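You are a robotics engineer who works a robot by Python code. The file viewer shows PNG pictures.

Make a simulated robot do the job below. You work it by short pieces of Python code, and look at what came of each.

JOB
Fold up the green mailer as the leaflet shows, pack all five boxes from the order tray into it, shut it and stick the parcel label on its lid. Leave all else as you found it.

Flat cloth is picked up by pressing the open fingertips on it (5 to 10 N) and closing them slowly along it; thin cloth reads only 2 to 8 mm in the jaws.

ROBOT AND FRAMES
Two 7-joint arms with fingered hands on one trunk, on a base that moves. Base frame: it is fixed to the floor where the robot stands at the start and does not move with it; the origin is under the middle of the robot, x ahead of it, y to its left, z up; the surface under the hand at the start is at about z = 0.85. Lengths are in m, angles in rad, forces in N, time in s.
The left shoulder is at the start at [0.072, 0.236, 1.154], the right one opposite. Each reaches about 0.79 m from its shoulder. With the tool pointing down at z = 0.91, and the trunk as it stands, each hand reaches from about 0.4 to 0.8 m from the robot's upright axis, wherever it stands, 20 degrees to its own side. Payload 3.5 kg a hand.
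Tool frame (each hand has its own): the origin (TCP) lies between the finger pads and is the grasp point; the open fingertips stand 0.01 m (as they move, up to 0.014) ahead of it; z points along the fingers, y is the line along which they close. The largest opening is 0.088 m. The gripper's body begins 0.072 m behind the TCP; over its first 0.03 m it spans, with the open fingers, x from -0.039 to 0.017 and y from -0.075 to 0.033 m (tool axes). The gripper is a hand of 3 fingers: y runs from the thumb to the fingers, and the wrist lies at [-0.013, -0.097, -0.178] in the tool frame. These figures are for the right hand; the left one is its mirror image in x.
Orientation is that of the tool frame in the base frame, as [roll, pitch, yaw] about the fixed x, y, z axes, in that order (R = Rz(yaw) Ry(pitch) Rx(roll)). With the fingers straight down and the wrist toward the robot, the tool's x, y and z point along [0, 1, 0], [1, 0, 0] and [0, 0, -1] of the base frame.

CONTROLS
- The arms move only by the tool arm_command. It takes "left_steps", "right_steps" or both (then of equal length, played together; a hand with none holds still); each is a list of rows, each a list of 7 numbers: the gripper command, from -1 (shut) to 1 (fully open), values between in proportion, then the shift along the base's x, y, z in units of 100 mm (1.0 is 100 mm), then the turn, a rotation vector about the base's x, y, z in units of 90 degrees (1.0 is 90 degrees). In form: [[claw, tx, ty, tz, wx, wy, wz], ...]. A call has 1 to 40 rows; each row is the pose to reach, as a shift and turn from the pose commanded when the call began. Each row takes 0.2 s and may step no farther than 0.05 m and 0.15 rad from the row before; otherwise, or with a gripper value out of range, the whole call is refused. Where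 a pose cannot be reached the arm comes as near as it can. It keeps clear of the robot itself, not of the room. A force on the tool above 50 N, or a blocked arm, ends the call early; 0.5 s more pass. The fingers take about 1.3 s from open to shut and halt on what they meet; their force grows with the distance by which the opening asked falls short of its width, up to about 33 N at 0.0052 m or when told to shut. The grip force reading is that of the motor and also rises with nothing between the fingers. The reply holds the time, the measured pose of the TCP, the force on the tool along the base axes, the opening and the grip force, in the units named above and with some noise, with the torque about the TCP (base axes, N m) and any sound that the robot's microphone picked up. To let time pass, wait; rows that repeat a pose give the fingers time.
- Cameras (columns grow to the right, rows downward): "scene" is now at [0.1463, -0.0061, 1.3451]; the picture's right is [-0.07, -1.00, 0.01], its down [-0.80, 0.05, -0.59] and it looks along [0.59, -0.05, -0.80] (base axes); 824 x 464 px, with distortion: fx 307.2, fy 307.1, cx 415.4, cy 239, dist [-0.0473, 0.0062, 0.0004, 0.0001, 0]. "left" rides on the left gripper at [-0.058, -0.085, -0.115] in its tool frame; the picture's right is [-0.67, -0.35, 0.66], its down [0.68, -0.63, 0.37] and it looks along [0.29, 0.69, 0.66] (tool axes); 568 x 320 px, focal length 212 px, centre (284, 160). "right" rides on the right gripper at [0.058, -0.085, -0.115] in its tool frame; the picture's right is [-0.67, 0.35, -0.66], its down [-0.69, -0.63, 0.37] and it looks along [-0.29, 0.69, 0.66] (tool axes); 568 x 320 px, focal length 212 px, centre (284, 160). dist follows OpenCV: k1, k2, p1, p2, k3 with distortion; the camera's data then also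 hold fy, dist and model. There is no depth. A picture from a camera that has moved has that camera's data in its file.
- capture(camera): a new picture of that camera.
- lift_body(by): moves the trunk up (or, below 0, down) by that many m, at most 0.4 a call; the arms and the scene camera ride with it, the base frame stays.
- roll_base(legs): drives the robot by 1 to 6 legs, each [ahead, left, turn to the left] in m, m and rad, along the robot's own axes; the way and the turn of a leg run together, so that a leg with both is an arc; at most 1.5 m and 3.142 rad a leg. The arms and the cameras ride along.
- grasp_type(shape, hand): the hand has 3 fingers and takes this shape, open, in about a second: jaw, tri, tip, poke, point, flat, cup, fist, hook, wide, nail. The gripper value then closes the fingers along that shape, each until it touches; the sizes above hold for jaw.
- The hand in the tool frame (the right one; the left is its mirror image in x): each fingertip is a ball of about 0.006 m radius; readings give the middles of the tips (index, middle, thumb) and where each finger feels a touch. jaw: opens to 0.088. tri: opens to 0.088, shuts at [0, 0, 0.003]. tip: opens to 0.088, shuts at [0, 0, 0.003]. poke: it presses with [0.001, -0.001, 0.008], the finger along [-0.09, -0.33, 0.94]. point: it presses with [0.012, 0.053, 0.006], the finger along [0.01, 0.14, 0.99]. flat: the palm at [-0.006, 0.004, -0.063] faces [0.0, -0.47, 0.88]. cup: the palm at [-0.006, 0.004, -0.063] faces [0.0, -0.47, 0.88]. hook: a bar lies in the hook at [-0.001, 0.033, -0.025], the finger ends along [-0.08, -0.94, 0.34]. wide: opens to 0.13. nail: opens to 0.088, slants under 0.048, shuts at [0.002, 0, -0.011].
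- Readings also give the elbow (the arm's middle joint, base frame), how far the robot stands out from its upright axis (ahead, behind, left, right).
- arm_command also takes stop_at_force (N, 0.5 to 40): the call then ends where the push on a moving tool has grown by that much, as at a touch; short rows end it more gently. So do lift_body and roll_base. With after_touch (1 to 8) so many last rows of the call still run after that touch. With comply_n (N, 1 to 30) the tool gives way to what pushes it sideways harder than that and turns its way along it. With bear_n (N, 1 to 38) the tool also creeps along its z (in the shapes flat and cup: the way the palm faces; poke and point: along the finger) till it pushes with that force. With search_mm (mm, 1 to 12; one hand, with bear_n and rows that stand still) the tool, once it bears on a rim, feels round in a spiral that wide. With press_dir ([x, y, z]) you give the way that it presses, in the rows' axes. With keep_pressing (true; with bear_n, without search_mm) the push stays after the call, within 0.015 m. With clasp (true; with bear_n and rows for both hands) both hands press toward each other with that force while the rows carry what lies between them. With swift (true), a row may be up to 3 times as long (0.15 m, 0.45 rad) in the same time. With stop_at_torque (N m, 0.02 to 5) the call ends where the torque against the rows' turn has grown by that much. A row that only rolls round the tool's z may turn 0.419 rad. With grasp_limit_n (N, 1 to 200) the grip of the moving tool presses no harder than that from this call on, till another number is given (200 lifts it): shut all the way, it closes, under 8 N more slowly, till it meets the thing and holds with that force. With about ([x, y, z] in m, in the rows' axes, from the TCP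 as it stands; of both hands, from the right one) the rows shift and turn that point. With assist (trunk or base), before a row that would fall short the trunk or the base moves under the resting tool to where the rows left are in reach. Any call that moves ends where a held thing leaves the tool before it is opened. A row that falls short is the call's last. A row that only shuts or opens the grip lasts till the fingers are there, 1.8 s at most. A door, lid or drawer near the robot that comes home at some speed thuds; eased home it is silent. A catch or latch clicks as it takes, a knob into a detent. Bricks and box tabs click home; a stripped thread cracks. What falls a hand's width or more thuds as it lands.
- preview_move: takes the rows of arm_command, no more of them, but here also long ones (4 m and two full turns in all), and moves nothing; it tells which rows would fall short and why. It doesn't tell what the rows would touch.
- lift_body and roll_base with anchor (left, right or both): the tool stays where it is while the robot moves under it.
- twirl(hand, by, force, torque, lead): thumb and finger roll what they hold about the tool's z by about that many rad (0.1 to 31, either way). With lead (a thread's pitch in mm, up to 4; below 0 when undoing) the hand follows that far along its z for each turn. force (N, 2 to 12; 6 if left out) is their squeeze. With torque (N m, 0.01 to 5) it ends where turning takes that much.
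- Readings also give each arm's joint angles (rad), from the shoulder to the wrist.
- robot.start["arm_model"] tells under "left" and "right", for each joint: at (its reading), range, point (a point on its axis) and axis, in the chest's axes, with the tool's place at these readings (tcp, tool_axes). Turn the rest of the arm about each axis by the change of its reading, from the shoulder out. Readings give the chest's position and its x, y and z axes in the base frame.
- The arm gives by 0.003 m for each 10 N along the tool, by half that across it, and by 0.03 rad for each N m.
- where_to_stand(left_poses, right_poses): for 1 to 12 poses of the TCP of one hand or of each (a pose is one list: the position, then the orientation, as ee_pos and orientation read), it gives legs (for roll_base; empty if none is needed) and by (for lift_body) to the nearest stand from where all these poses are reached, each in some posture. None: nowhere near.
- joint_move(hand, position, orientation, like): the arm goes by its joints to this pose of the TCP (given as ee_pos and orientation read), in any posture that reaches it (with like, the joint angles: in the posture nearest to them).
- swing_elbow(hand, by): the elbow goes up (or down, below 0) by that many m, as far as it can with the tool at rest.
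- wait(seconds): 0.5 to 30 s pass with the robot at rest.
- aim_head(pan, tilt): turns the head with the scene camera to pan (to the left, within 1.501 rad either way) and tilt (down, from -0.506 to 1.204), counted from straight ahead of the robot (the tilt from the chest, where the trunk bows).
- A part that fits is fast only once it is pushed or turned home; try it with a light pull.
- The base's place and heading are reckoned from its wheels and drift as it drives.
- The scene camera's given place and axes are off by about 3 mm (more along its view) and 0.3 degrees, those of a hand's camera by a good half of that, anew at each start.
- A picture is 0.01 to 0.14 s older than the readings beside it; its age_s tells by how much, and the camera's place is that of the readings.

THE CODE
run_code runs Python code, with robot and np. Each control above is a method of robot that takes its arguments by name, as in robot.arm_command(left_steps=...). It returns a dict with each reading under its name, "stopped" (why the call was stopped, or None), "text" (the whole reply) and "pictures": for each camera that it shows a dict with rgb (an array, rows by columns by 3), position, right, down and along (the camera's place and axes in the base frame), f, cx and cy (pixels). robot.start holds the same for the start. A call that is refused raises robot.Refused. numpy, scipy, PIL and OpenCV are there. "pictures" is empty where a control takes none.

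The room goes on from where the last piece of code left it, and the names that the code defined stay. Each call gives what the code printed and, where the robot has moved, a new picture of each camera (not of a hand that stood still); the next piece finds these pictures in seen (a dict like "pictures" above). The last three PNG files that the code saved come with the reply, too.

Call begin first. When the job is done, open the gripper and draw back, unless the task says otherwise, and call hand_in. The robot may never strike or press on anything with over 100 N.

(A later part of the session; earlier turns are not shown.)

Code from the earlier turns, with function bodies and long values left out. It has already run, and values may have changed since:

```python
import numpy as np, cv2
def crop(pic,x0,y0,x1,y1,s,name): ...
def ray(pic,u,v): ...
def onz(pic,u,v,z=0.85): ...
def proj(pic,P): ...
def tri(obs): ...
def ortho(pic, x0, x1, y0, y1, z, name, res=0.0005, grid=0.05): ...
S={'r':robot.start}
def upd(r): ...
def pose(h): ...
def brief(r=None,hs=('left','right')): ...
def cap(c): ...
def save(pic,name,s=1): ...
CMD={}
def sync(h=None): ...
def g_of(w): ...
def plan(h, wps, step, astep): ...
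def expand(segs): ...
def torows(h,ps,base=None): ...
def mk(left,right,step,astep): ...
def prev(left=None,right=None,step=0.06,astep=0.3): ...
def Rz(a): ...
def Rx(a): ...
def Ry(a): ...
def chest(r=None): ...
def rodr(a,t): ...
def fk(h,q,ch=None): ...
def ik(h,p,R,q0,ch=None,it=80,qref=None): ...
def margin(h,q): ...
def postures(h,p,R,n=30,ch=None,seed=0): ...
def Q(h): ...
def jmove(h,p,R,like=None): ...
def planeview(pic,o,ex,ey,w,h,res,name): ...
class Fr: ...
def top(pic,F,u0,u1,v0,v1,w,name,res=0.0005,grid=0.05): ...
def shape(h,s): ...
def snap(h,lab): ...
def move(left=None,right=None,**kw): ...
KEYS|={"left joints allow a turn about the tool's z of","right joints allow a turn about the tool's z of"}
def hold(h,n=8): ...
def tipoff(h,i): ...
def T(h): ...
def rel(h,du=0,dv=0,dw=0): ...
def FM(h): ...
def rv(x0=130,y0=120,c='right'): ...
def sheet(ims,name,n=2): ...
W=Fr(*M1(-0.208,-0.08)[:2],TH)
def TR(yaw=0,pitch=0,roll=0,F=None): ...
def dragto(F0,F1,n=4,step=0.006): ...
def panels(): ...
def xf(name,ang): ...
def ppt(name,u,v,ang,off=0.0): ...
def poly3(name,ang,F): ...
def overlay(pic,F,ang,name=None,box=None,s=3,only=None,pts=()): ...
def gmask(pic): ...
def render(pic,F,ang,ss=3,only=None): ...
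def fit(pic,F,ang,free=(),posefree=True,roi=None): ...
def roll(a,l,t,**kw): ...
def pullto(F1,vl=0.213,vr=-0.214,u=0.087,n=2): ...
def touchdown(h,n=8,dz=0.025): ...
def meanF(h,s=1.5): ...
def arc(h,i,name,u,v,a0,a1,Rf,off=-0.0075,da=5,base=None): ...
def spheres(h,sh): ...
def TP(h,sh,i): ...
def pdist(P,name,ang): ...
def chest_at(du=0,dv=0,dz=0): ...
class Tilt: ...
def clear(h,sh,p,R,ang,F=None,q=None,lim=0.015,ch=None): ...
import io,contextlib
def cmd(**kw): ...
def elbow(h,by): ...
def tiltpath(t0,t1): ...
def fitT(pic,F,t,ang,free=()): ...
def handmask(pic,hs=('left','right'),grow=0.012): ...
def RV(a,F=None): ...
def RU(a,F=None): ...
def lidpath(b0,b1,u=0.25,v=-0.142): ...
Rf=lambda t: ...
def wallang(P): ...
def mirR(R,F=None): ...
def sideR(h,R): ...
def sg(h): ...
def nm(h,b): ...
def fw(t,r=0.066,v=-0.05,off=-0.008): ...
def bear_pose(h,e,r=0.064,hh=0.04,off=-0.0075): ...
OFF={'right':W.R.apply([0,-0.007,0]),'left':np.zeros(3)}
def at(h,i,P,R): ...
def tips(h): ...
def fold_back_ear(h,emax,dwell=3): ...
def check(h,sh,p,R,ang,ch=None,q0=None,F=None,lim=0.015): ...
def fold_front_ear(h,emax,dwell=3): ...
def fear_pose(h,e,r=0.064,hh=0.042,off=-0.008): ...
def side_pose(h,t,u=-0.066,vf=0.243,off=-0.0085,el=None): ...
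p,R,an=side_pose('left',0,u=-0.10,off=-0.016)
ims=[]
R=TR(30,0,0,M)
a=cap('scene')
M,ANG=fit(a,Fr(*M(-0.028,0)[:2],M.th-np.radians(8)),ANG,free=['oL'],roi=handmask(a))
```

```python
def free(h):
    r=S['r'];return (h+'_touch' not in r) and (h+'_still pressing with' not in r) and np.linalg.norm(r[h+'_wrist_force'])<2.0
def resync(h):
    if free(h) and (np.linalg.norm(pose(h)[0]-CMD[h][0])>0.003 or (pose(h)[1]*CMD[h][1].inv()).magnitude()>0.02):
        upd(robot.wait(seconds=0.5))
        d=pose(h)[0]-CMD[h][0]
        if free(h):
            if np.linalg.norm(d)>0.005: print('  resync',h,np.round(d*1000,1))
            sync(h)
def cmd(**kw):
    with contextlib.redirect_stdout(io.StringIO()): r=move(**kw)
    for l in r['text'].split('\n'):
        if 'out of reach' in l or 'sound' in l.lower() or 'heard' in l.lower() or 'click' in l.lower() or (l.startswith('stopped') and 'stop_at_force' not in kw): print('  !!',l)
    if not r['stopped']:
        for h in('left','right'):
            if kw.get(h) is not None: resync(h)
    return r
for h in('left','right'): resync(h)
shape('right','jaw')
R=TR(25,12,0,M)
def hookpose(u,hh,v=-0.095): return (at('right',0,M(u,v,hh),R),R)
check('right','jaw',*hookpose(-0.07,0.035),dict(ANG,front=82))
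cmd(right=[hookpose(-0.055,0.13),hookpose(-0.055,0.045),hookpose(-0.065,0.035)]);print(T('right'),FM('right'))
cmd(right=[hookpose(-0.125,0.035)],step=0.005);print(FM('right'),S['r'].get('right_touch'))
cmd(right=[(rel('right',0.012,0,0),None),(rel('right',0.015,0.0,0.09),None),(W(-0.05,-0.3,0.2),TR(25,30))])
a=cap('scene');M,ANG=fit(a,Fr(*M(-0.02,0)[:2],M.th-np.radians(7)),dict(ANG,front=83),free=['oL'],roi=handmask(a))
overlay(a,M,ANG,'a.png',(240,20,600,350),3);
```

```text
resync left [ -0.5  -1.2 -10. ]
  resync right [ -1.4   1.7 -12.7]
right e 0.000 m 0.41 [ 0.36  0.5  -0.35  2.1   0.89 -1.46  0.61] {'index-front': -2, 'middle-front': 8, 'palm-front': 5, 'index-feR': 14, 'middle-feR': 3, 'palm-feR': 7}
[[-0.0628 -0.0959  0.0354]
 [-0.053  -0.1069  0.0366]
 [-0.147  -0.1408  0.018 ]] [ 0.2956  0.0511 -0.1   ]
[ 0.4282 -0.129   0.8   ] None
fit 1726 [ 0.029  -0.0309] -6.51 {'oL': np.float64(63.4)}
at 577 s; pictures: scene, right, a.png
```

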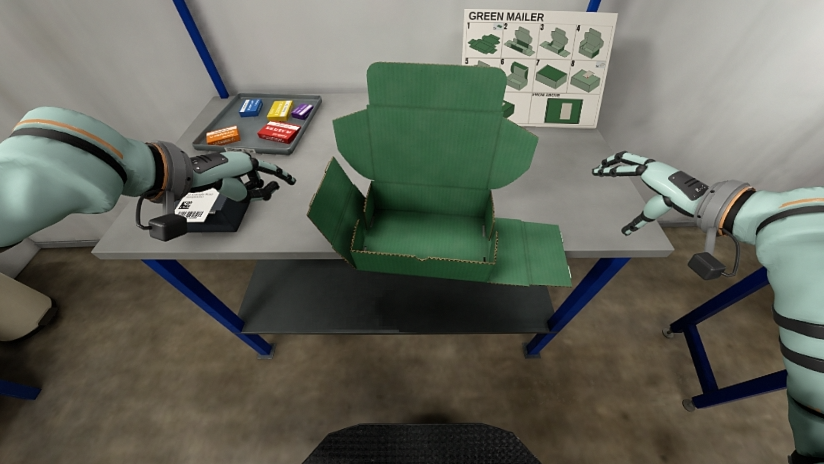

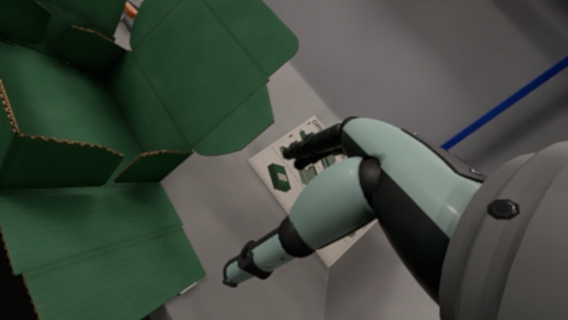

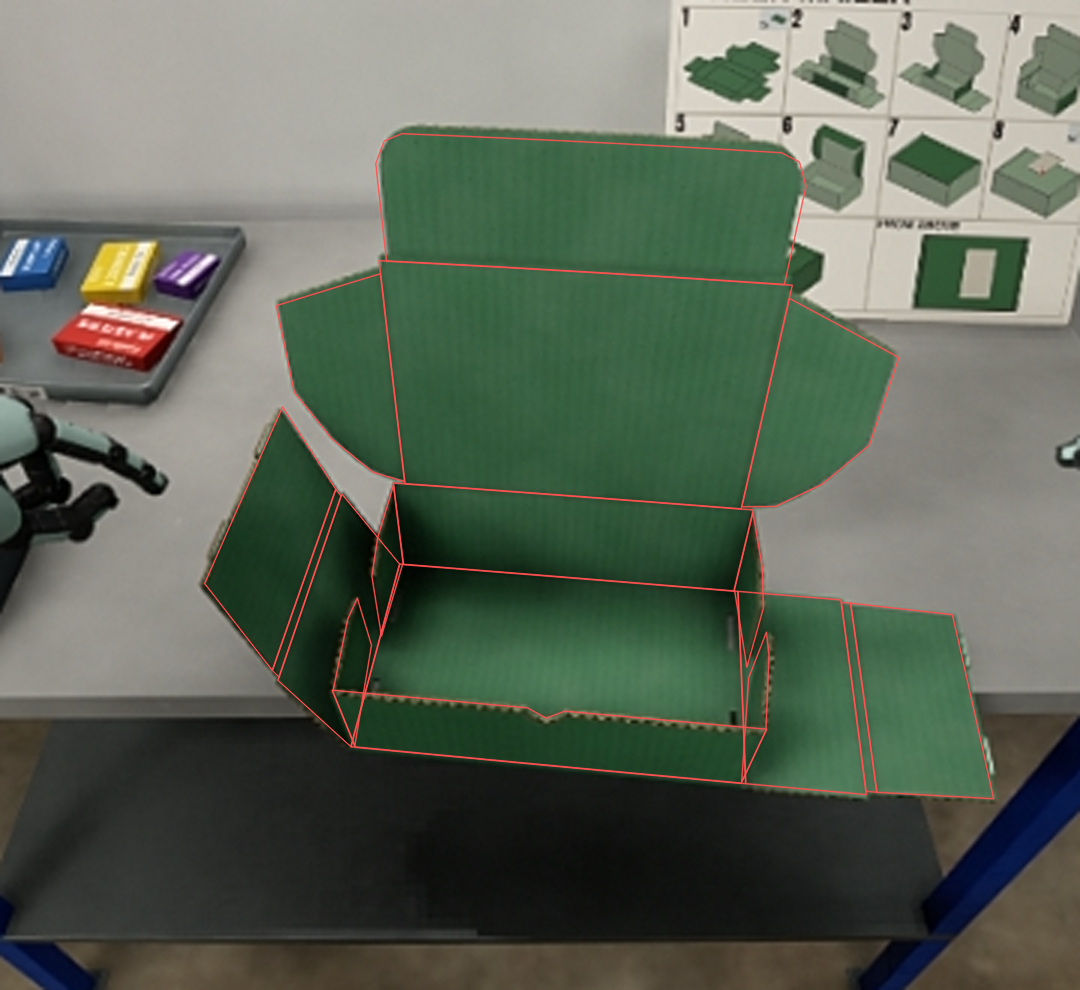

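```python
shape('right','point')
R=TR(45,8,0,M)
def pp(u,hh=0.035,v=-0.012): return (at('right',0,M(u,v,hh),R),R)
check('right','point',*pp(-0.11),ANG)
tg=[pp(-0.125,0.10,-0.10),pp(-0.115)]
t=prev(right=tg)
if 'every row' in t:
    cmd(right=tg);cmd(right=[pp(-0.052)],step=0.005);print(FM('right'))
    cmd(right=[(rel('right',-0.02,-0.01,0),None),(rel('right',-0.03,-0.1,0.08),None),(W(-0.08,-0.33,0.18),TR(25,30))])
a=cap('scene');M,ANG=fit(a,Fr(*M(0.04,0)[:2],M.th),dict(ANG,front=83),free=['oL','back'],roi=handmask(a))
overlay(a,M,ANG,'a.png',(240,20,600,350),3);
```

```text
right e 0.000 m 0.24 [ 0.37  0.45 -0.58  2.28  0.88 -1.65  0.79] {'index-front': 12, 'middle-front': 12}
right hand would fall short: row 5, 6 (row 5: joint 1, 2 at its end (1 is at the shoulder); short by 0.038 m and 0.0 rad; another posture of the arm reaches the last pose; with assist the robot looks for a place from which the rows are in reach)
right fingertips at the last pose, as now bent (base frame): [[0.27, -0.263, 0.886], [0.218, -0.308, 0.923], [0.241, -0.272, 0.904]]
fit 1721 [ 0.0269 -0.0311] -6.32 {'oL': np.float64(63.8), 'back': np.float64(83.8)}
at 578 s; pictures: scene, right, a.png
```

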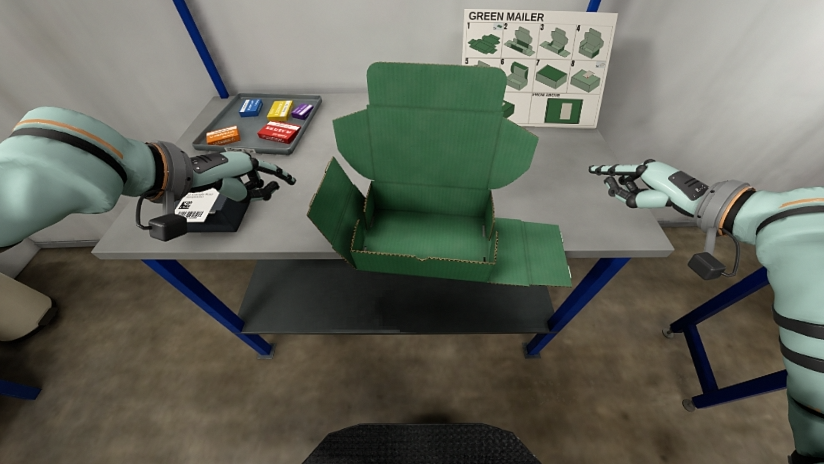

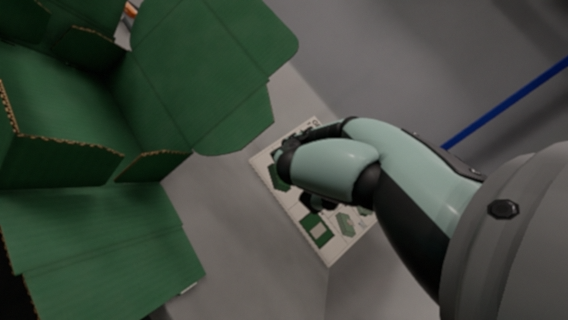

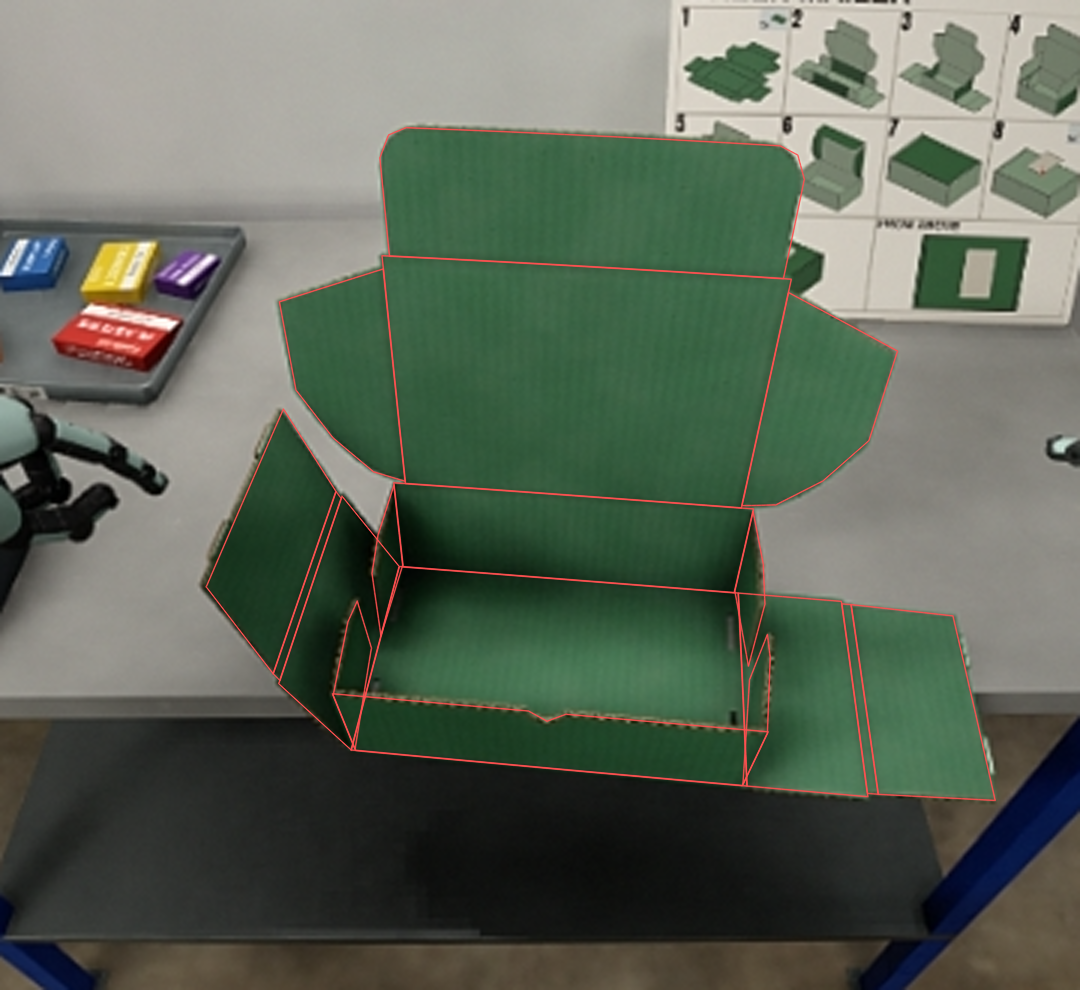

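```python
print(Q('right'),W.inv(S['r']['right_elbow']),Q('left'),W.inv(S['r']['left_elbow']))
roll(-0.04,0,0)
elbow('right',-0.12)
a=cap('scene');M,ANG=fit(a,M,ANG,free=[],roi=handmask(a))
tg=[pp(-0.125,0.10,-0.10),pp(-0.115)]
t=prev(right=tg)
if 'every row' in t:
    cmd(right=tg);cmd(right=[pp(-0.050)],step=0.005);print(FM('right'),Q('right'))
    cmd(right=[(rel('right',-0.02,-0.01,0),None),(rel('right',-0.03,-0.1,0.08),None),(W(-0.08,-0.33,0.15),TR(25,40))])
    a=cap('scene');M,ANG=fit(a,Fr(*M(0.04,0)[:2],M.th),dict(ANG,front=83),free=['oL','back'],roi=handmask(a))
overlay(a,M,ANG,'a.png',(240,20,600,350),3);
```

```text
[ 0.176  0.813  0.332  2.311  1.447 -1.353  0.436] [-0.4046 -0.4709  0.1204] [ 0.705  1.475 -0.361  2.327  1.599 -1.199  0.902] [-0.3406  0.5153  0.3177]
base [-0.5442 -0.0075] -0.2 None
right elbow [-0.3725 -0.3321  0.0543] [ 0.431  0.265  0.586  2.327  1.583 -2.058  0.393] None
fit 1423 [ 0.0269 -0.0313] -6.11 {}
every row is in reach
right fingertips at the last pose, as now bent (base frame): [[0.27, -0.265, 0.883], [0.221, -0.307, 0.925], [0.244, -0.272, 0.904]]
[ 0.0696 -0.1875  1.    ] [ 0.487  0.241 -0.337  1.943  0.948 -1.648  0.463]
fit 1273 [ 0.0764 -0.0355] -9.0 {'oL': np.float64(63.2), 'back': np.float64(83.8)}
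at 590 s; pictures: scene, right, left, a.png
```

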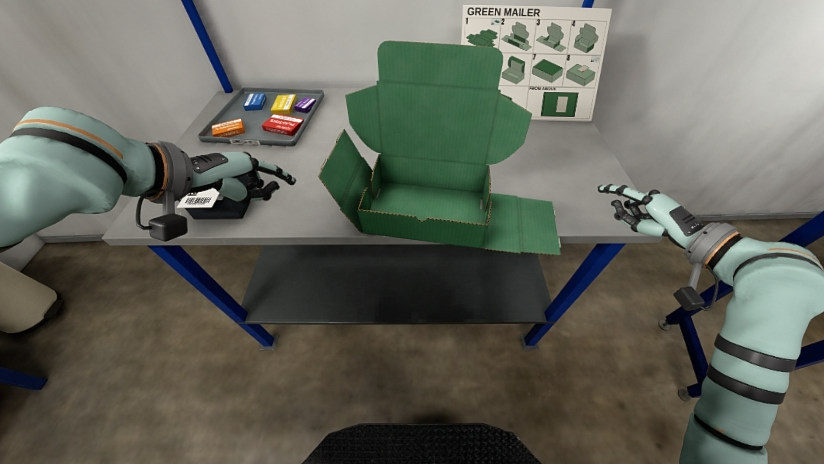

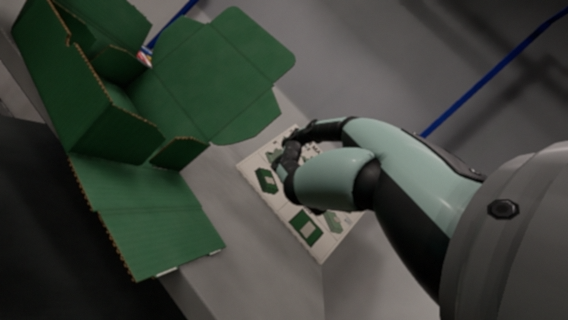

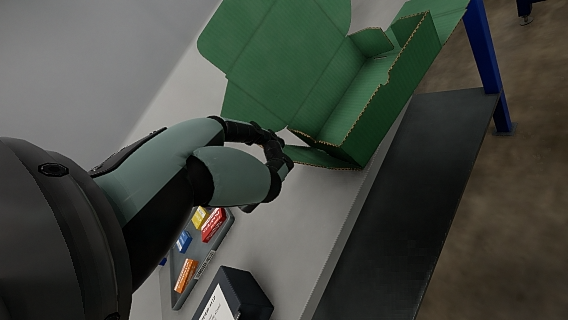

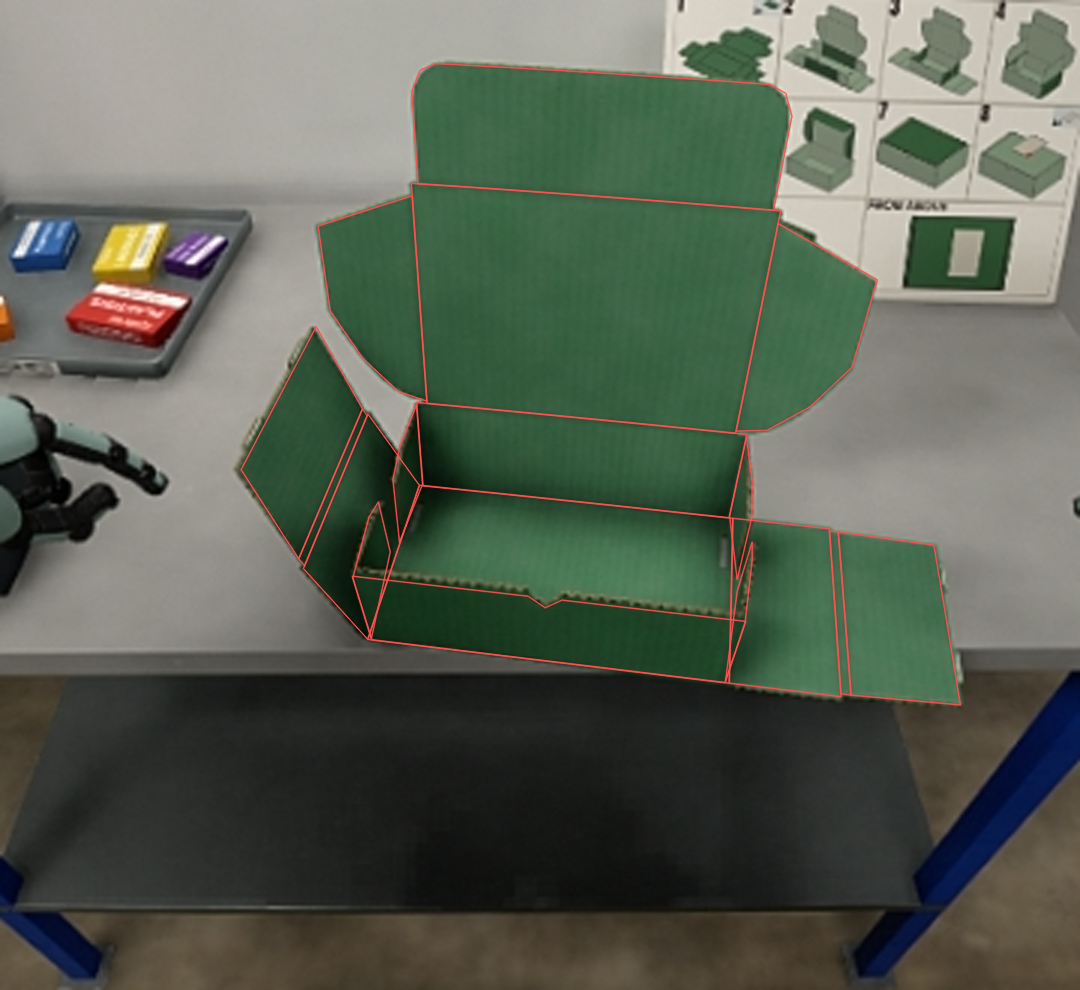

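```python
ANG['front']=86
roll(0.035,-0.02,0)
shape('left','poke')
a=cap('scene');M,ANG=fit(a,M,ANG,free=['fR'],roi=handmask(a))
RL=TR(-25,0,0,M);p=M(0.005,0.04,0.018)-OFF['left']
check('left','poke',p,RL,ANG,lim=0.03)
tg=[(M(-0.12,0.1,0.18),RL),(p+[0,0,0.12],RL),(p,RL)]
t=prev(left=tg)
if 'every row' in t:
    cmd(left=tg);touchdown('left',16)
q=Q('right')
for t in(0,20,45,60,70,80,90):
    p,R,an=side_pose('right',t,u=-0.066,el=4 if t else 0);q=check('right','point',p,R,an,q0=q)
    print('   panel corner to flap',pdist(ppt('iR',0.079,-0.292,an),'fR',an))
```

```text
base [-0.5065 -0.0283] -0.4 None
fit 1406 [ 0.0763 -0.0353] -9.07 {'fR': np.float64(15.3)}
left e 0.000 m 0.90 [ 1.09  0.49 -0.9   1.33  1.16 -1.2   0.68] {'index-floor': 6, 'thumb-floor': 26, 'wrist-front': 29, 'index-table': 9, 'thumb-table': 28}
every row is in reach
left fingertips at the last pose, as now bent (base frame): [[0.447, -0.279, 0.865], [0.45, -0.267, 0.906], [0.441, -0.282, 0.902]]
left down [0.0087 0.0506 0.0449] [ 2.6336  0.7115 13.13  ] [ 1.072  0.508 -0.913  1.351  1.147 -1.173  0.688]
right e 0.000 m 0.14 [-0.01 -0.26  0.53  1.62  2.05 -1.04 -1.67] {'index-iR': -4}
   panel corner to flap [0.168]
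right e 0.000 m 0.14 [-0.05 -0.26  0.47  1.79  1.91 -0.95 -1.52] {'index-iR': 0}
   panel corner to flap [0.1196]
right e 0.000 m 0.10 [-0.07 -0.31  0.38  1.95  1.72 -0.88 -1.37] {'index-iR': 0}
   panel corner to flap [0.0566]
right e 0.000 m 0.04 [-0.08 -0.36  0.32  2.01  1.6  -0.85 -1.31] {'index-iR': 0}
   panel corner to flap [0.0151]
right e 0.000 m 0.04 [-0.09 -0.36  0.25  2.04  1.52 -0.79 -1.29] {'index-iR': 1}
   panel corner to flap [0.0038]
right e 0.000 m 0.04 [-0.1  -0.36  0.18  2.04  1.46 -0.72 -1.28] {'index-iR': 1}
   panel corner to flap [0.0115]
right e 0.000 m 0.04 [-0.11 -0.36  0.1   2.04  1.4  -0.65 -1.29] {'index-iR': 1, 'thumb-iR': 14}
   panel corner to flap [0.019]
at 601 s; pictures: scene, right, left
```

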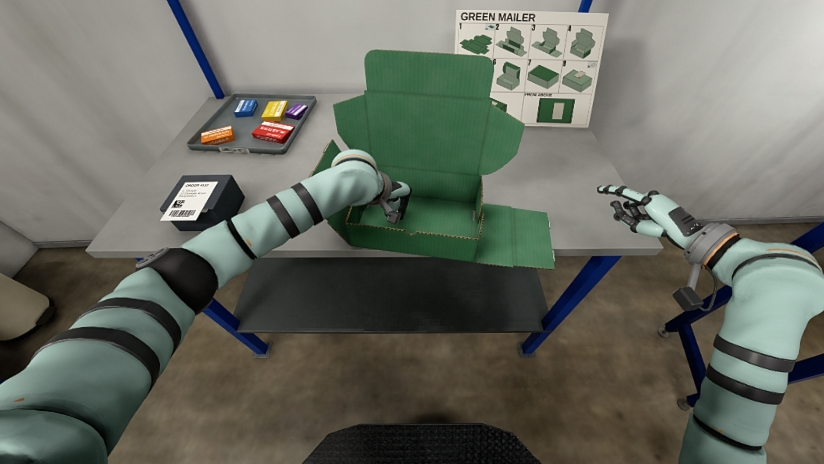

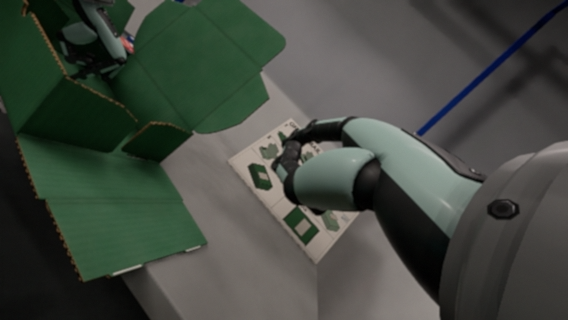

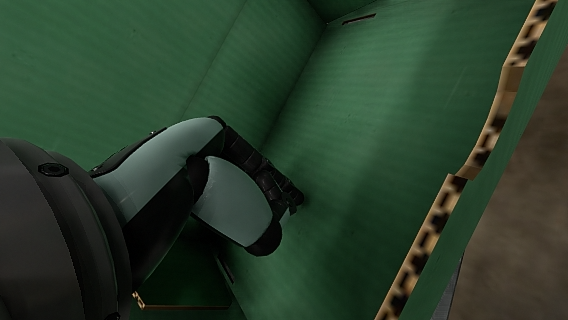

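```python
elbow('right',0.07)
a=cap('scene');M,ANG=fit(a,M,ANG,free=[],roi=handmask(a))
def side_pose(h,t,u=-0.066,vf=0.243,off=-0.0085,el=None):
    an=dict(ANG);an[nm(h,'o')]=t
    e=np.clip(t/25,0,1)*4 if el is None else el
    an[nm(h,'s')]=e;an[nm(h,'i')]=e
    R=sideR(h,TR(33,62,0,M))
    P=M(*ppt(nm(h,'i'),u,sg(h)*vf,an,off))
    return at(h,0,P,R),R,an
p,R,an=side_pose('right',0,u=-0.10,off=-0.018)
tg=[(p+M.R.apply([0.0,0.0,0.12]),R),(p,R)]
t=prev(right=tg+[side_pose('right',t)[:2] for t in(0,30,60,92)])
if 'every row' in t:
    cmd(right=tg)
    cmd(right=[side_pose('right',0,u=-0.066,off=-0.018)[:2]],step=0.006);print(FM('right'),T('right')[0],S['r'].get('right_touch'))
    cmd(right=[side_pose('right',t,u=-0.065)[:2] for t in np.linspace(0,55,18)]);print(meanF('right',1),S['r'].get('right_touch'))
    a=cap('scene');overlay(a,M,side_pose('right',55)[2],'a.png',(400,120,600,290),5);
```

```text
right elbow [-0.4739 -0.489   0.1182] [-0.054  0.805  0.293  2.175  1.433 -0.806 -0.051] None
fit 1096 [ 0.0754 -0.0348] -8.96 {}
every row is in reach
right fingertips at the last pose, as now bent (base frame): [[0.313, -0.401, 0.966], [0.249, -0.433, 0.936], [0.282, -0.404, 0.952]]
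[ 0.2232 -0.013  -0.6   ] [-0.0653 -0.2431 -0.0189] None
[-0.3841 -1.2857 -0.4   ] [[0.0158, 0.0566, 0.004], None, None]
at 613 s; pictures: scene, right, a.png
```

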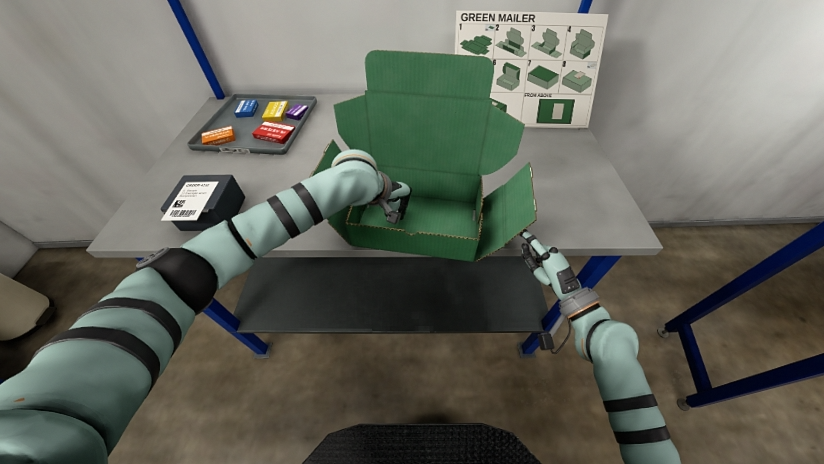

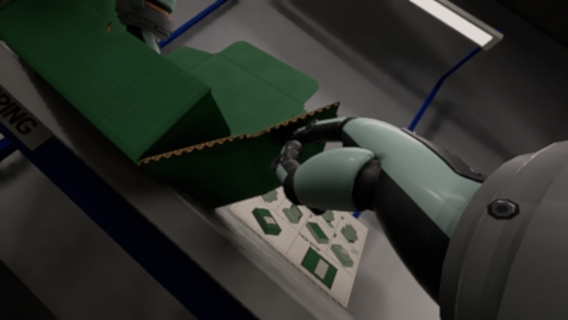

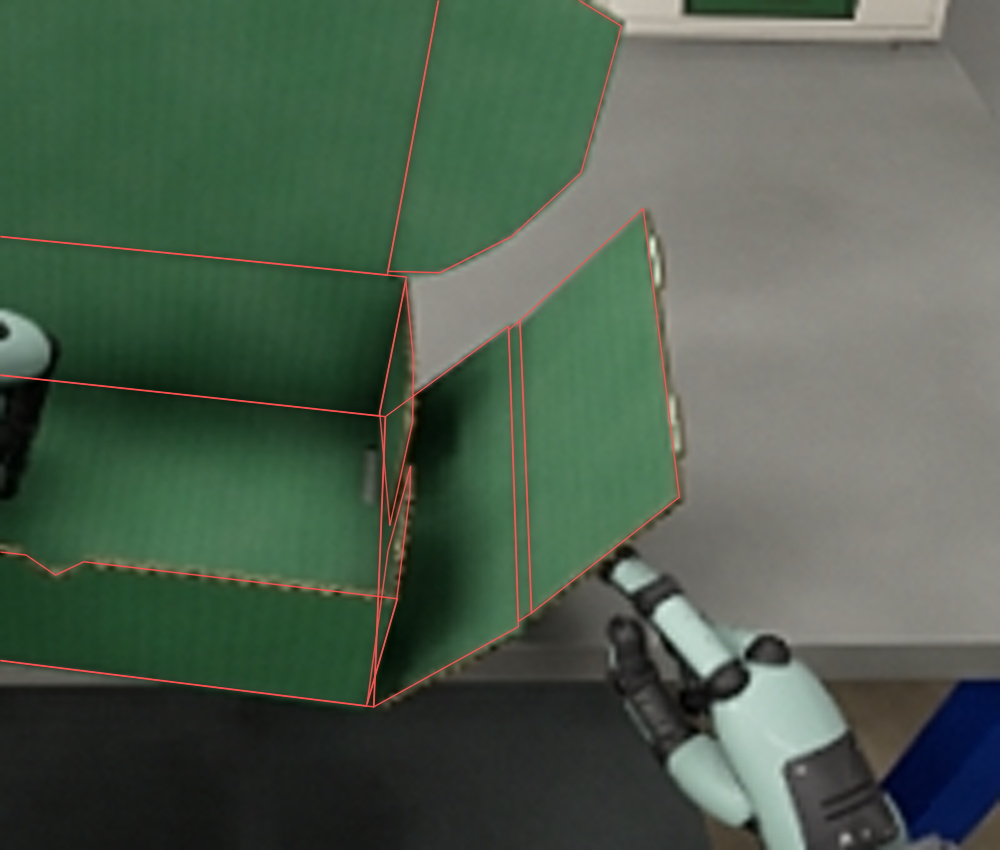

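```python
cmd(right=[side_pose('right',t,u=-0.064)[:2] for t in np.linspace(58,82,10)]);print(82,meanF('right',1),S['r'].get('right_touch'))
for t in(86,90,93):
    cmd(right=[side_pose('right',t-2,u=-0.064)[:2],side_pose('right',t,u=-0.064)[:2]]);f=meanF('right',1.5);print(t,f,S['r'].get('right_touch'))
    if np.linalg.norm(f)>2.8: break
a=cap('scene');overlay(a,M,dict(ANG,oR=90,sR=8,iR=8),'a.png',(400,120,600,290),5);
```

```text
82 [-0.0784 -0.7301 -0.46  ] [[0.015, 0.0579, 0.0045], None, None]
86 [-0.0233 -0.7826 -0.06  ] [[0.0143, 0.0576, 0.0041], None, None]
90 [-0.1016 -1.7412  0.2   ] [[0.0158, 0.0577, 0.0046], None, None]
93 [ 0.0194 -2.1245  0.99  ] [[0.0162, 0.057, 0.004], None, None]
at 623 s; pictures: scene, right, a.png
```

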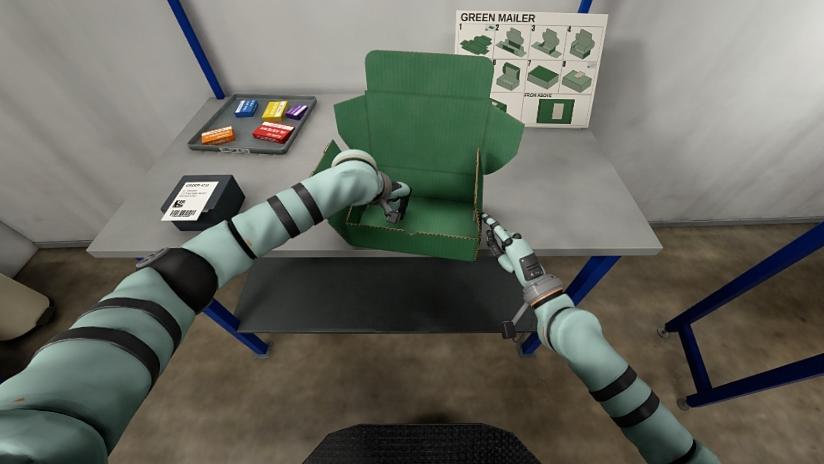

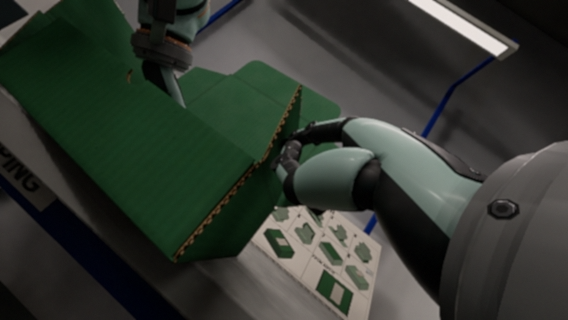

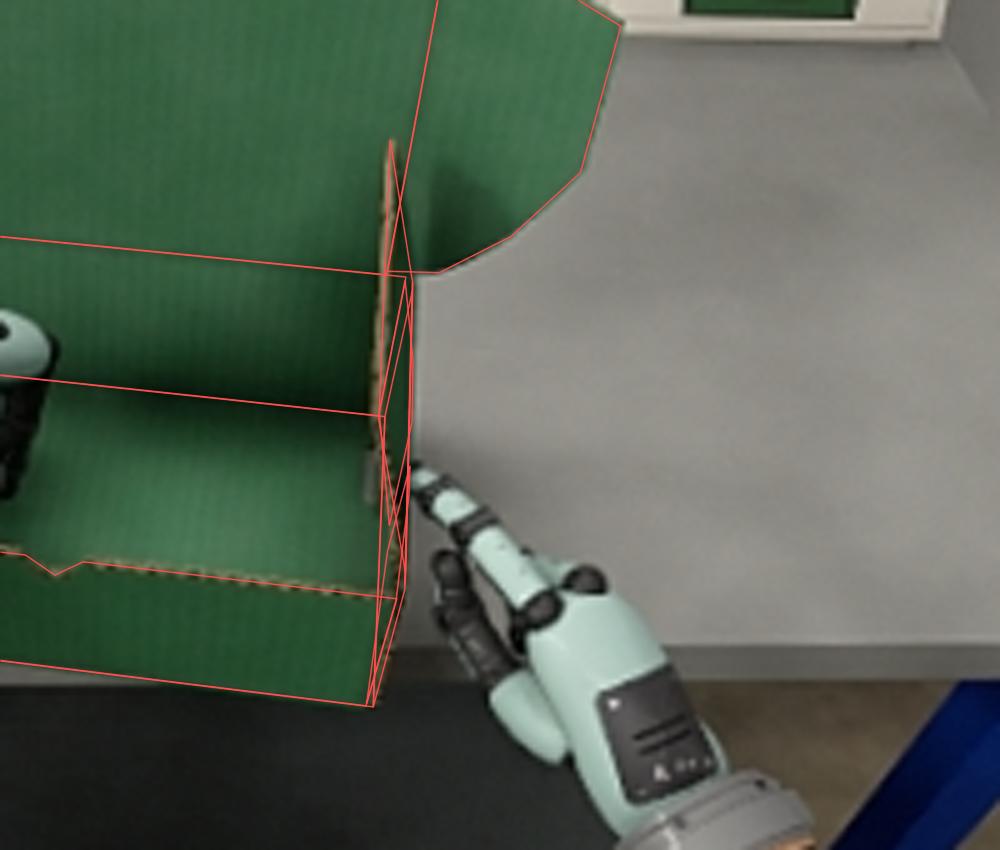

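```python
cmd(right=[side_pose('right',t,u=-0.064)[:2] for t in np.linspace(88,50,8)])
cmd(right=[(rel('right',-0.04,-0.02,0.0),None),(rel('right',-0.05,-0.06,0.06),None)])
shape('right','jaw')
a=cap('scene');ANG.update(oR=64,sR=2,iR=3);M,ANG=fit(a,M,ANG,free=['oR','iR'],roi=handmask(a))
def rollang(h,phi,o=90):
    an=dict(ANG);s=min(90,phi*0.55);an[nm(h,'o')]=o;an[nm(h,'s')]=s;an[nm(h,'i')]=phi-s;return an
def rollA(h,phi,o=90,u0=-0.005,off=-0.008):
    an=rollang(h,phi,o);R=sideR(h,TR(90,35-11*min(phi,80)/80,0,M))
    P=M(*ppt(nm(h,'i'),u0,sg(h)*(0.216+0.06),an,off))
    return P-R.apply([0,0.0495,0.0025])-OFF[h],R,1.0,an
def rollB(h,phi,u0=-0.005,gap=None):
    an=rollang(h,phi)
    r=np.interp(phi,[80,100,120,140,160,180],[0.060,0.058,0.056,0.052,0.047,0.044])
    ht=np.interp(phi,[80,100,120,140,160,180],[0.066,0.060,0.049,0.040,0.036,0.035])
    vt=np.interp(phi,[80,150,180],[0.1415,0.1415,0.139]) if gap is None else gap
    Pf=ppt(nm(h,'i'),u0,sg(h)*(0.216+r),an,-0.0078);Pt=np.array([u0,sg(h)*vt,ht])
    d=Pf-Pt;pit=np.degrees(np.arctan2(d[2],abs(d[1])));w=np.linalg.norm(d)-0.012
    R=sideR(h,TR(90,pit,0,M))
    return M(*((Pf+Pt)/2))-R.apply([0,0,0.003])-OFF[h],R,g_of(w),an
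q=np.array([1.2,0.6,-1.0,1.0,2.0,-1.2,-0.6])
for args in((0,55),(0,90),(40,90),(80,90)):
    p,R,g,an=rollA('right',*args);q=check('right','jaw',p,R,an,q0=q,lim=0.01)
for phi in range(80,181,20):
    p,R,g,an=rollB('right',phi);q,e,_=ik('right',p,R,q);print(phi,M.inv(p),round((g+1)*0.044,4),round(e,4),q)
p,R,g,an=rollA('right',0,52)
tg=[(p+M.R.apply([-0.06,-0.05,0.03]),TR(70,35,0,M)),(p,R)]
t=prev(right=tg+[rollA('right',*x)[:2] for x in((0,90),(40,90),(80,90))]+[rollB('right',x)[:2] for x in(120,180)])
```

```text
fit 1122 [ 0.0765 -0.034 ] -9.47 {'oR': np.float64(64.4), 'iR': np.float64(4.9)}
right e 0.000 m 0.05 [ 0.78  0.95 -0.54  1.13  2.81 -1.52 -1.08] {'index-iR': 1, 'middle-iR': -1}
right e 0.000 m 0.20 [ 0.87  0.9  -0.6   1.28  2.66 -1.3  -0.98] {'index-iR': 1, 'middle-iR': -1}
right e 0.000 m 0.35 [ 0.96  0.86 -0.7   1.31  2.51 -1.2  -0.89] {'index-iR': 1, 'middle-iR': -1}
right e 0.000 m 0.47 [ 1.01  0.8  -0.8   1.28  2.39 -1.14 -0.85] {'index-iR': 0, 'middle-iR': 0}
80 [-0.0062 -0.0994  0.0868] 0.0695 0.0003 [ 0.9948  0.7742 -0.7762  1.2679  2.4073 -1.1334 -0.8769]
100 [-0.0062 -0.098   0.0732] 0.0655 0.0001 [ 1.0984  0.7843 -0.9124  1.275   2.2816 -1.1356 -0.7274]
120 [-0.0062 -0.1004  0.0578] 0.0583 0.0 [ 1.1403  0.7724 -0.9818  1.2595  2.2177 -1.1495 -0.6634]
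140 [-0.0062 -0.1065  0.0459] 0.045 0.0 [ 1.1571  0.7678 -1.021   1.2484  2.1826 -1.1632 -0.6327]
160 [-0.0062 -0.1139  0.0399] 0.0281 0.0 [ 1.1757  0.7712 -1.0537  1.2465  2.1577 -1.1824 -0.5984]
180 [-0.0062 -0.1207  0.038 ] 0.0108 0.0 [ 1.1917  0.7786 -1.0771  1.2499  2.1431 -1.2019 -0.5693]
every row is in reach
right fingertips at the last pose, as now bent (base frame): [[0.388, -0.378, 0.886], [0.402, -0.38, 0.886], [0.354, -0.468, 0.888]]
at 629 s; pictures: scene, right
```

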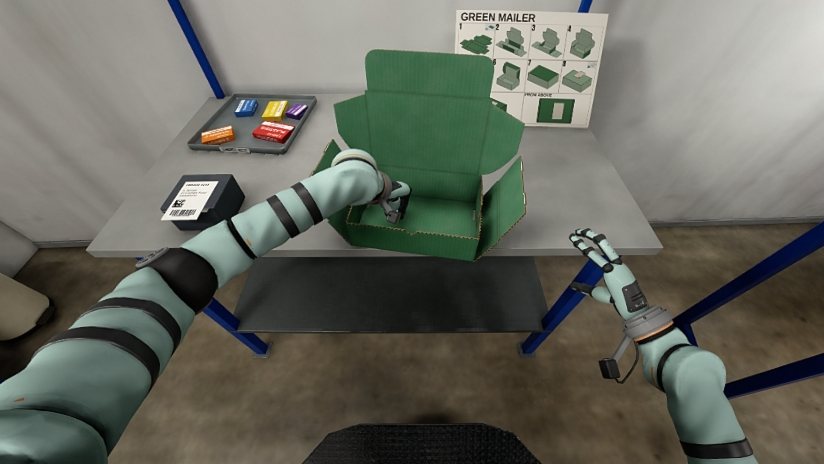

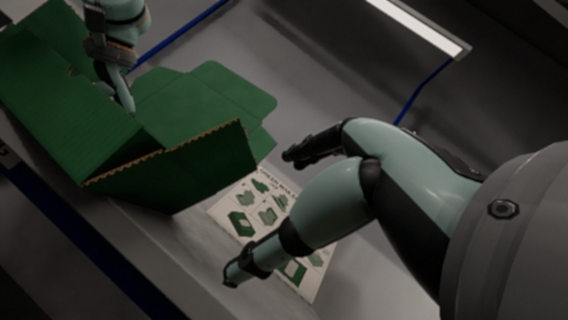

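```python
cmd(right=tg,grasp_limit_n=12)
print(Q('right'),W.inv(S['r']['right_elbow']))
cmd(right=[rollA('right',8*(o-52)/38,o)[:3] for o in np.linspace(56,90,10)]);print(meanF('right',1),S['r'].get('right_touch'))
ims=[]
for p0,p1 in((8,40),(40,80)):
    cmd(right=[rollA('right',x)[:3] for x in np.linspace(p0,p1,9)[1:]]);print(p1,meanF('right',1),FM('left'),S['r'].get('right_touch'))
    a=cap('scene');ims.append(overlay(a,M,rollang('right',p1),None,(410,130,560,280),4.5))
sheet(ims,'a.png')
```

```text
[ 0.716  0.841 -0.29   1.112  2.653 -1.677 -0.941] [-0.2734 -0.4628  0.1723]
[-0.0899 -1.1866 -0.26  ] [None, [-0.0058, 0.0533, 0.0091], None]
40 [-0.2409 -1.8866  0.95  ] [-4.0124  1.622  16.15  ] [None, [-0.0072, 0.053, 0.0095], None]
80 [-0.5481 -0.2192  1.48  ] [-4.2736  0.7752 15.96  ] [None, [-0.0078, 0.0525, 0.0091], None]
at 641 s; pictures: scene, right, a.png
```

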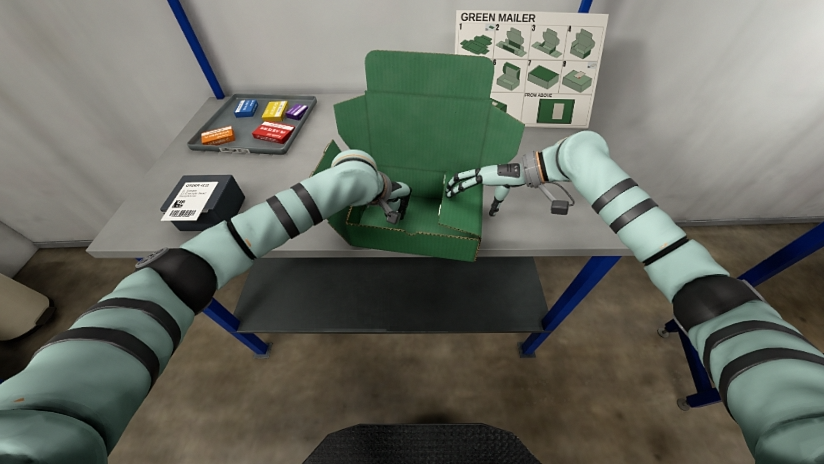

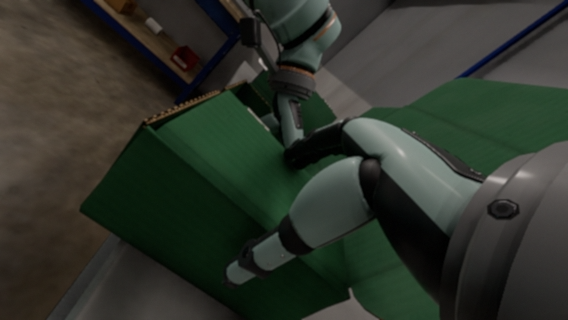

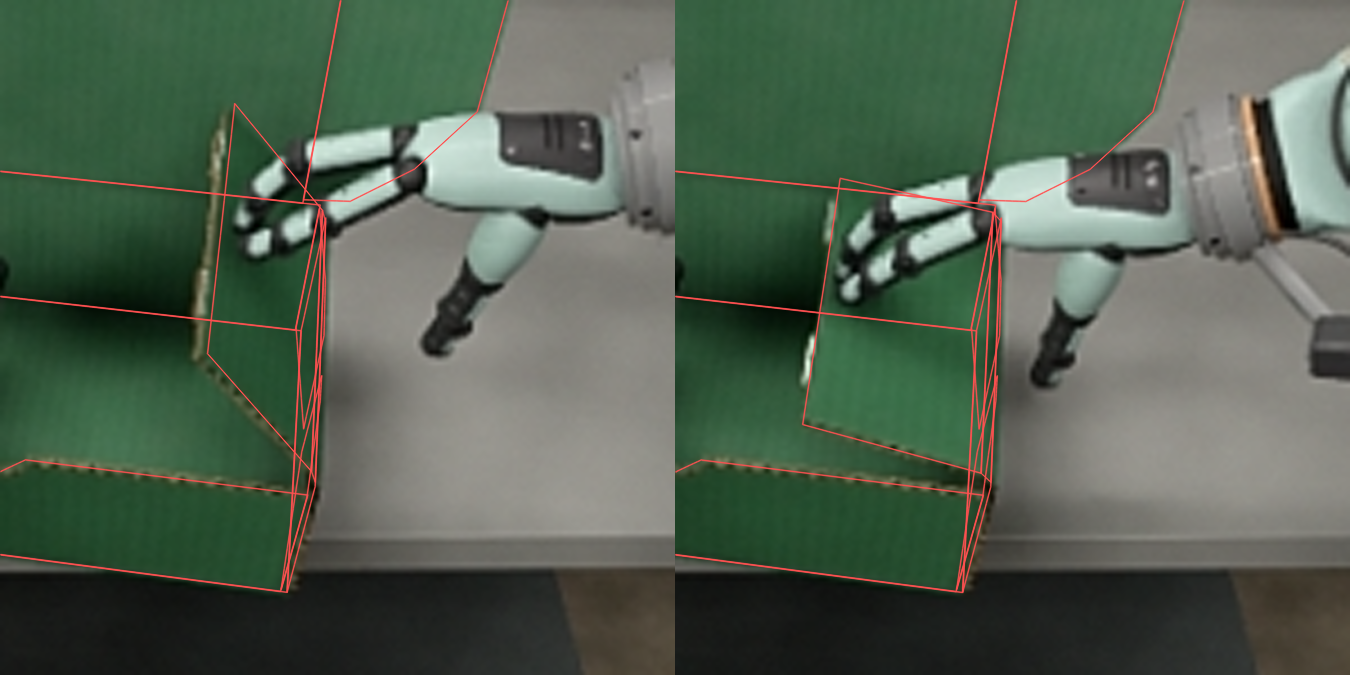

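```python
p,R,g,an=rollB('right',82);p0,R0,g0,_=rollA('right',80)
cmd(right=[(p0+(p-p0)*s,R,g0+(g-g0)*s) for s in(0.25,0.5,0.75,1.0)]+[(None,None,None,2)]);print(meanF('right',1),S['r']['right_width'],S['r'].get('right_touch'),T('right'))
ims=[]
for ps in((90,98,105),(112,118,124,130)):
    cmd(right=[rollB('right',x)[:3]+(2,) for x in ps]);print(ps[-1],meanF('right',1),S['r']['right_width'],S['r']['right_gripper_force'],S['r'].get('right_touch'),T('right')[[0,2]])
    a=cap('scene');ims.append(overlay(a,M,rollang('right',ps[-1]),None,(410,130,560,280),4.5))
sheet(ims,'a.png')
```

```text
[-0.4727 -4.0423  1.04  ] 0.0751 [[0.0049, 0.0394, 0.0091], None, [0.001, -0.0381, 0.005]] [[-0.0115 -0.0653  0.0969]
 [ 0.0016 -0.0648  0.1003]
 [-0.0083 -0.1409  0.0648]]
105 [-0.1276 -4.8519  2.38  ] 0.0634 1.0 [[0.0052, 0.0335, 0.0082], None, [0.0001, -0.0334, 0.0046]] [[-0.0125 -0.0688  0.0742]
 [-0.0076 -0.1401  0.0583]]
130 [ 0.0477 -3.1143  2.79  ] 0.0511 0.7 [[0.0046, 0.0281, 0.0069], None, [0.0, -0.0273, 0.0029]] [[-0.0114 -0.0782  0.0544]
 [-0.0069 -0.1407  0.0464]]
at 650 s; pictures: scene, right, a.png
```

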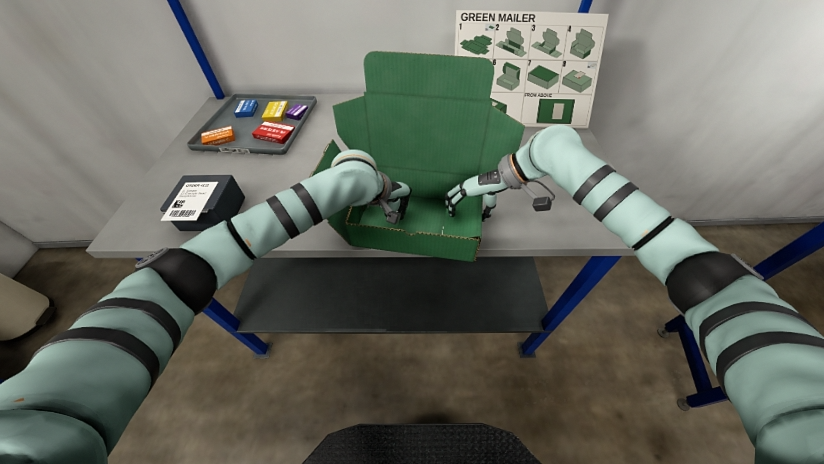

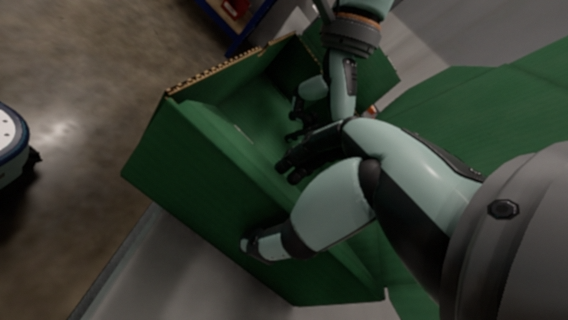

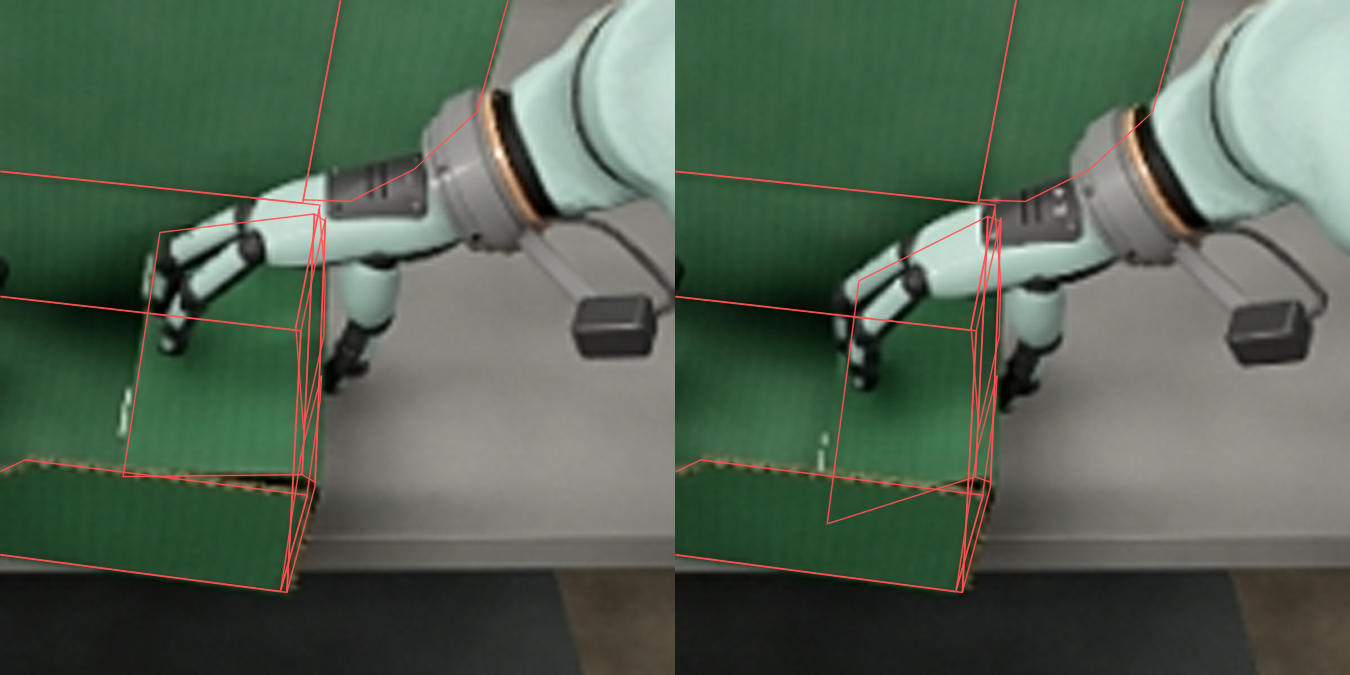

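```python
ims=[]
for ps in((137,144,150,156),(162,168)):
    r=cmd(right=[rollB('right',x,gap=0.1425)[:3]+(2,) for x in ps]);print(ps[-1],meanF('right',1),S['r']['right_width'],S['r']['right_gripper_force'],S['r'].get('right_touch'),T('right')[[0,2]])
    ims.append(cap('scene')['rgb'][130:280,410:560])
sheet([cv2.resize(i,None,fx=4.5,fy=4.5,interpolation=cv2.INTER_CUBIC) for i in ims],'a.png')
save(cap('left'),'b.png',2)
print([l for l in r['text'].split('\n') if l.split(':')[0] not in KEYS])
```

```text
156 [ 0.3184 -2.7112  2.81  ] 0.0323 9.9 [[0.0046, 0.0177, 0.0049], None, [-0.0003, -0.0178, 0.0024]] [[-0.0137 -0.0982  0.0401]
 [-0.0086 -0.1383  0.0386]]
168 [-0.7408 -4.5753  3.08  ] 0.0248 10.4 [[0.0053, 0.0119, 0.0042], [-0.009, 0.0119, 0.0031], [0.0003, -0.0118, 0.0021]] [[-0.0111 -0.1074  0.0364]
 [-0.0067 -0.1402  0.036 ]]
['left_still pressing with: 16', 'left_touch: [[-0.0047, 0.0056, 0.0093], -, -]', 'right_touch: [[0.0052, 0.0125, 0.0046], [-0.0092, 0.012, 0.004], [0.0002, -0.0116, 0.0024]]']
at 655 s; pictures: scene, right, a.png, b.png
```

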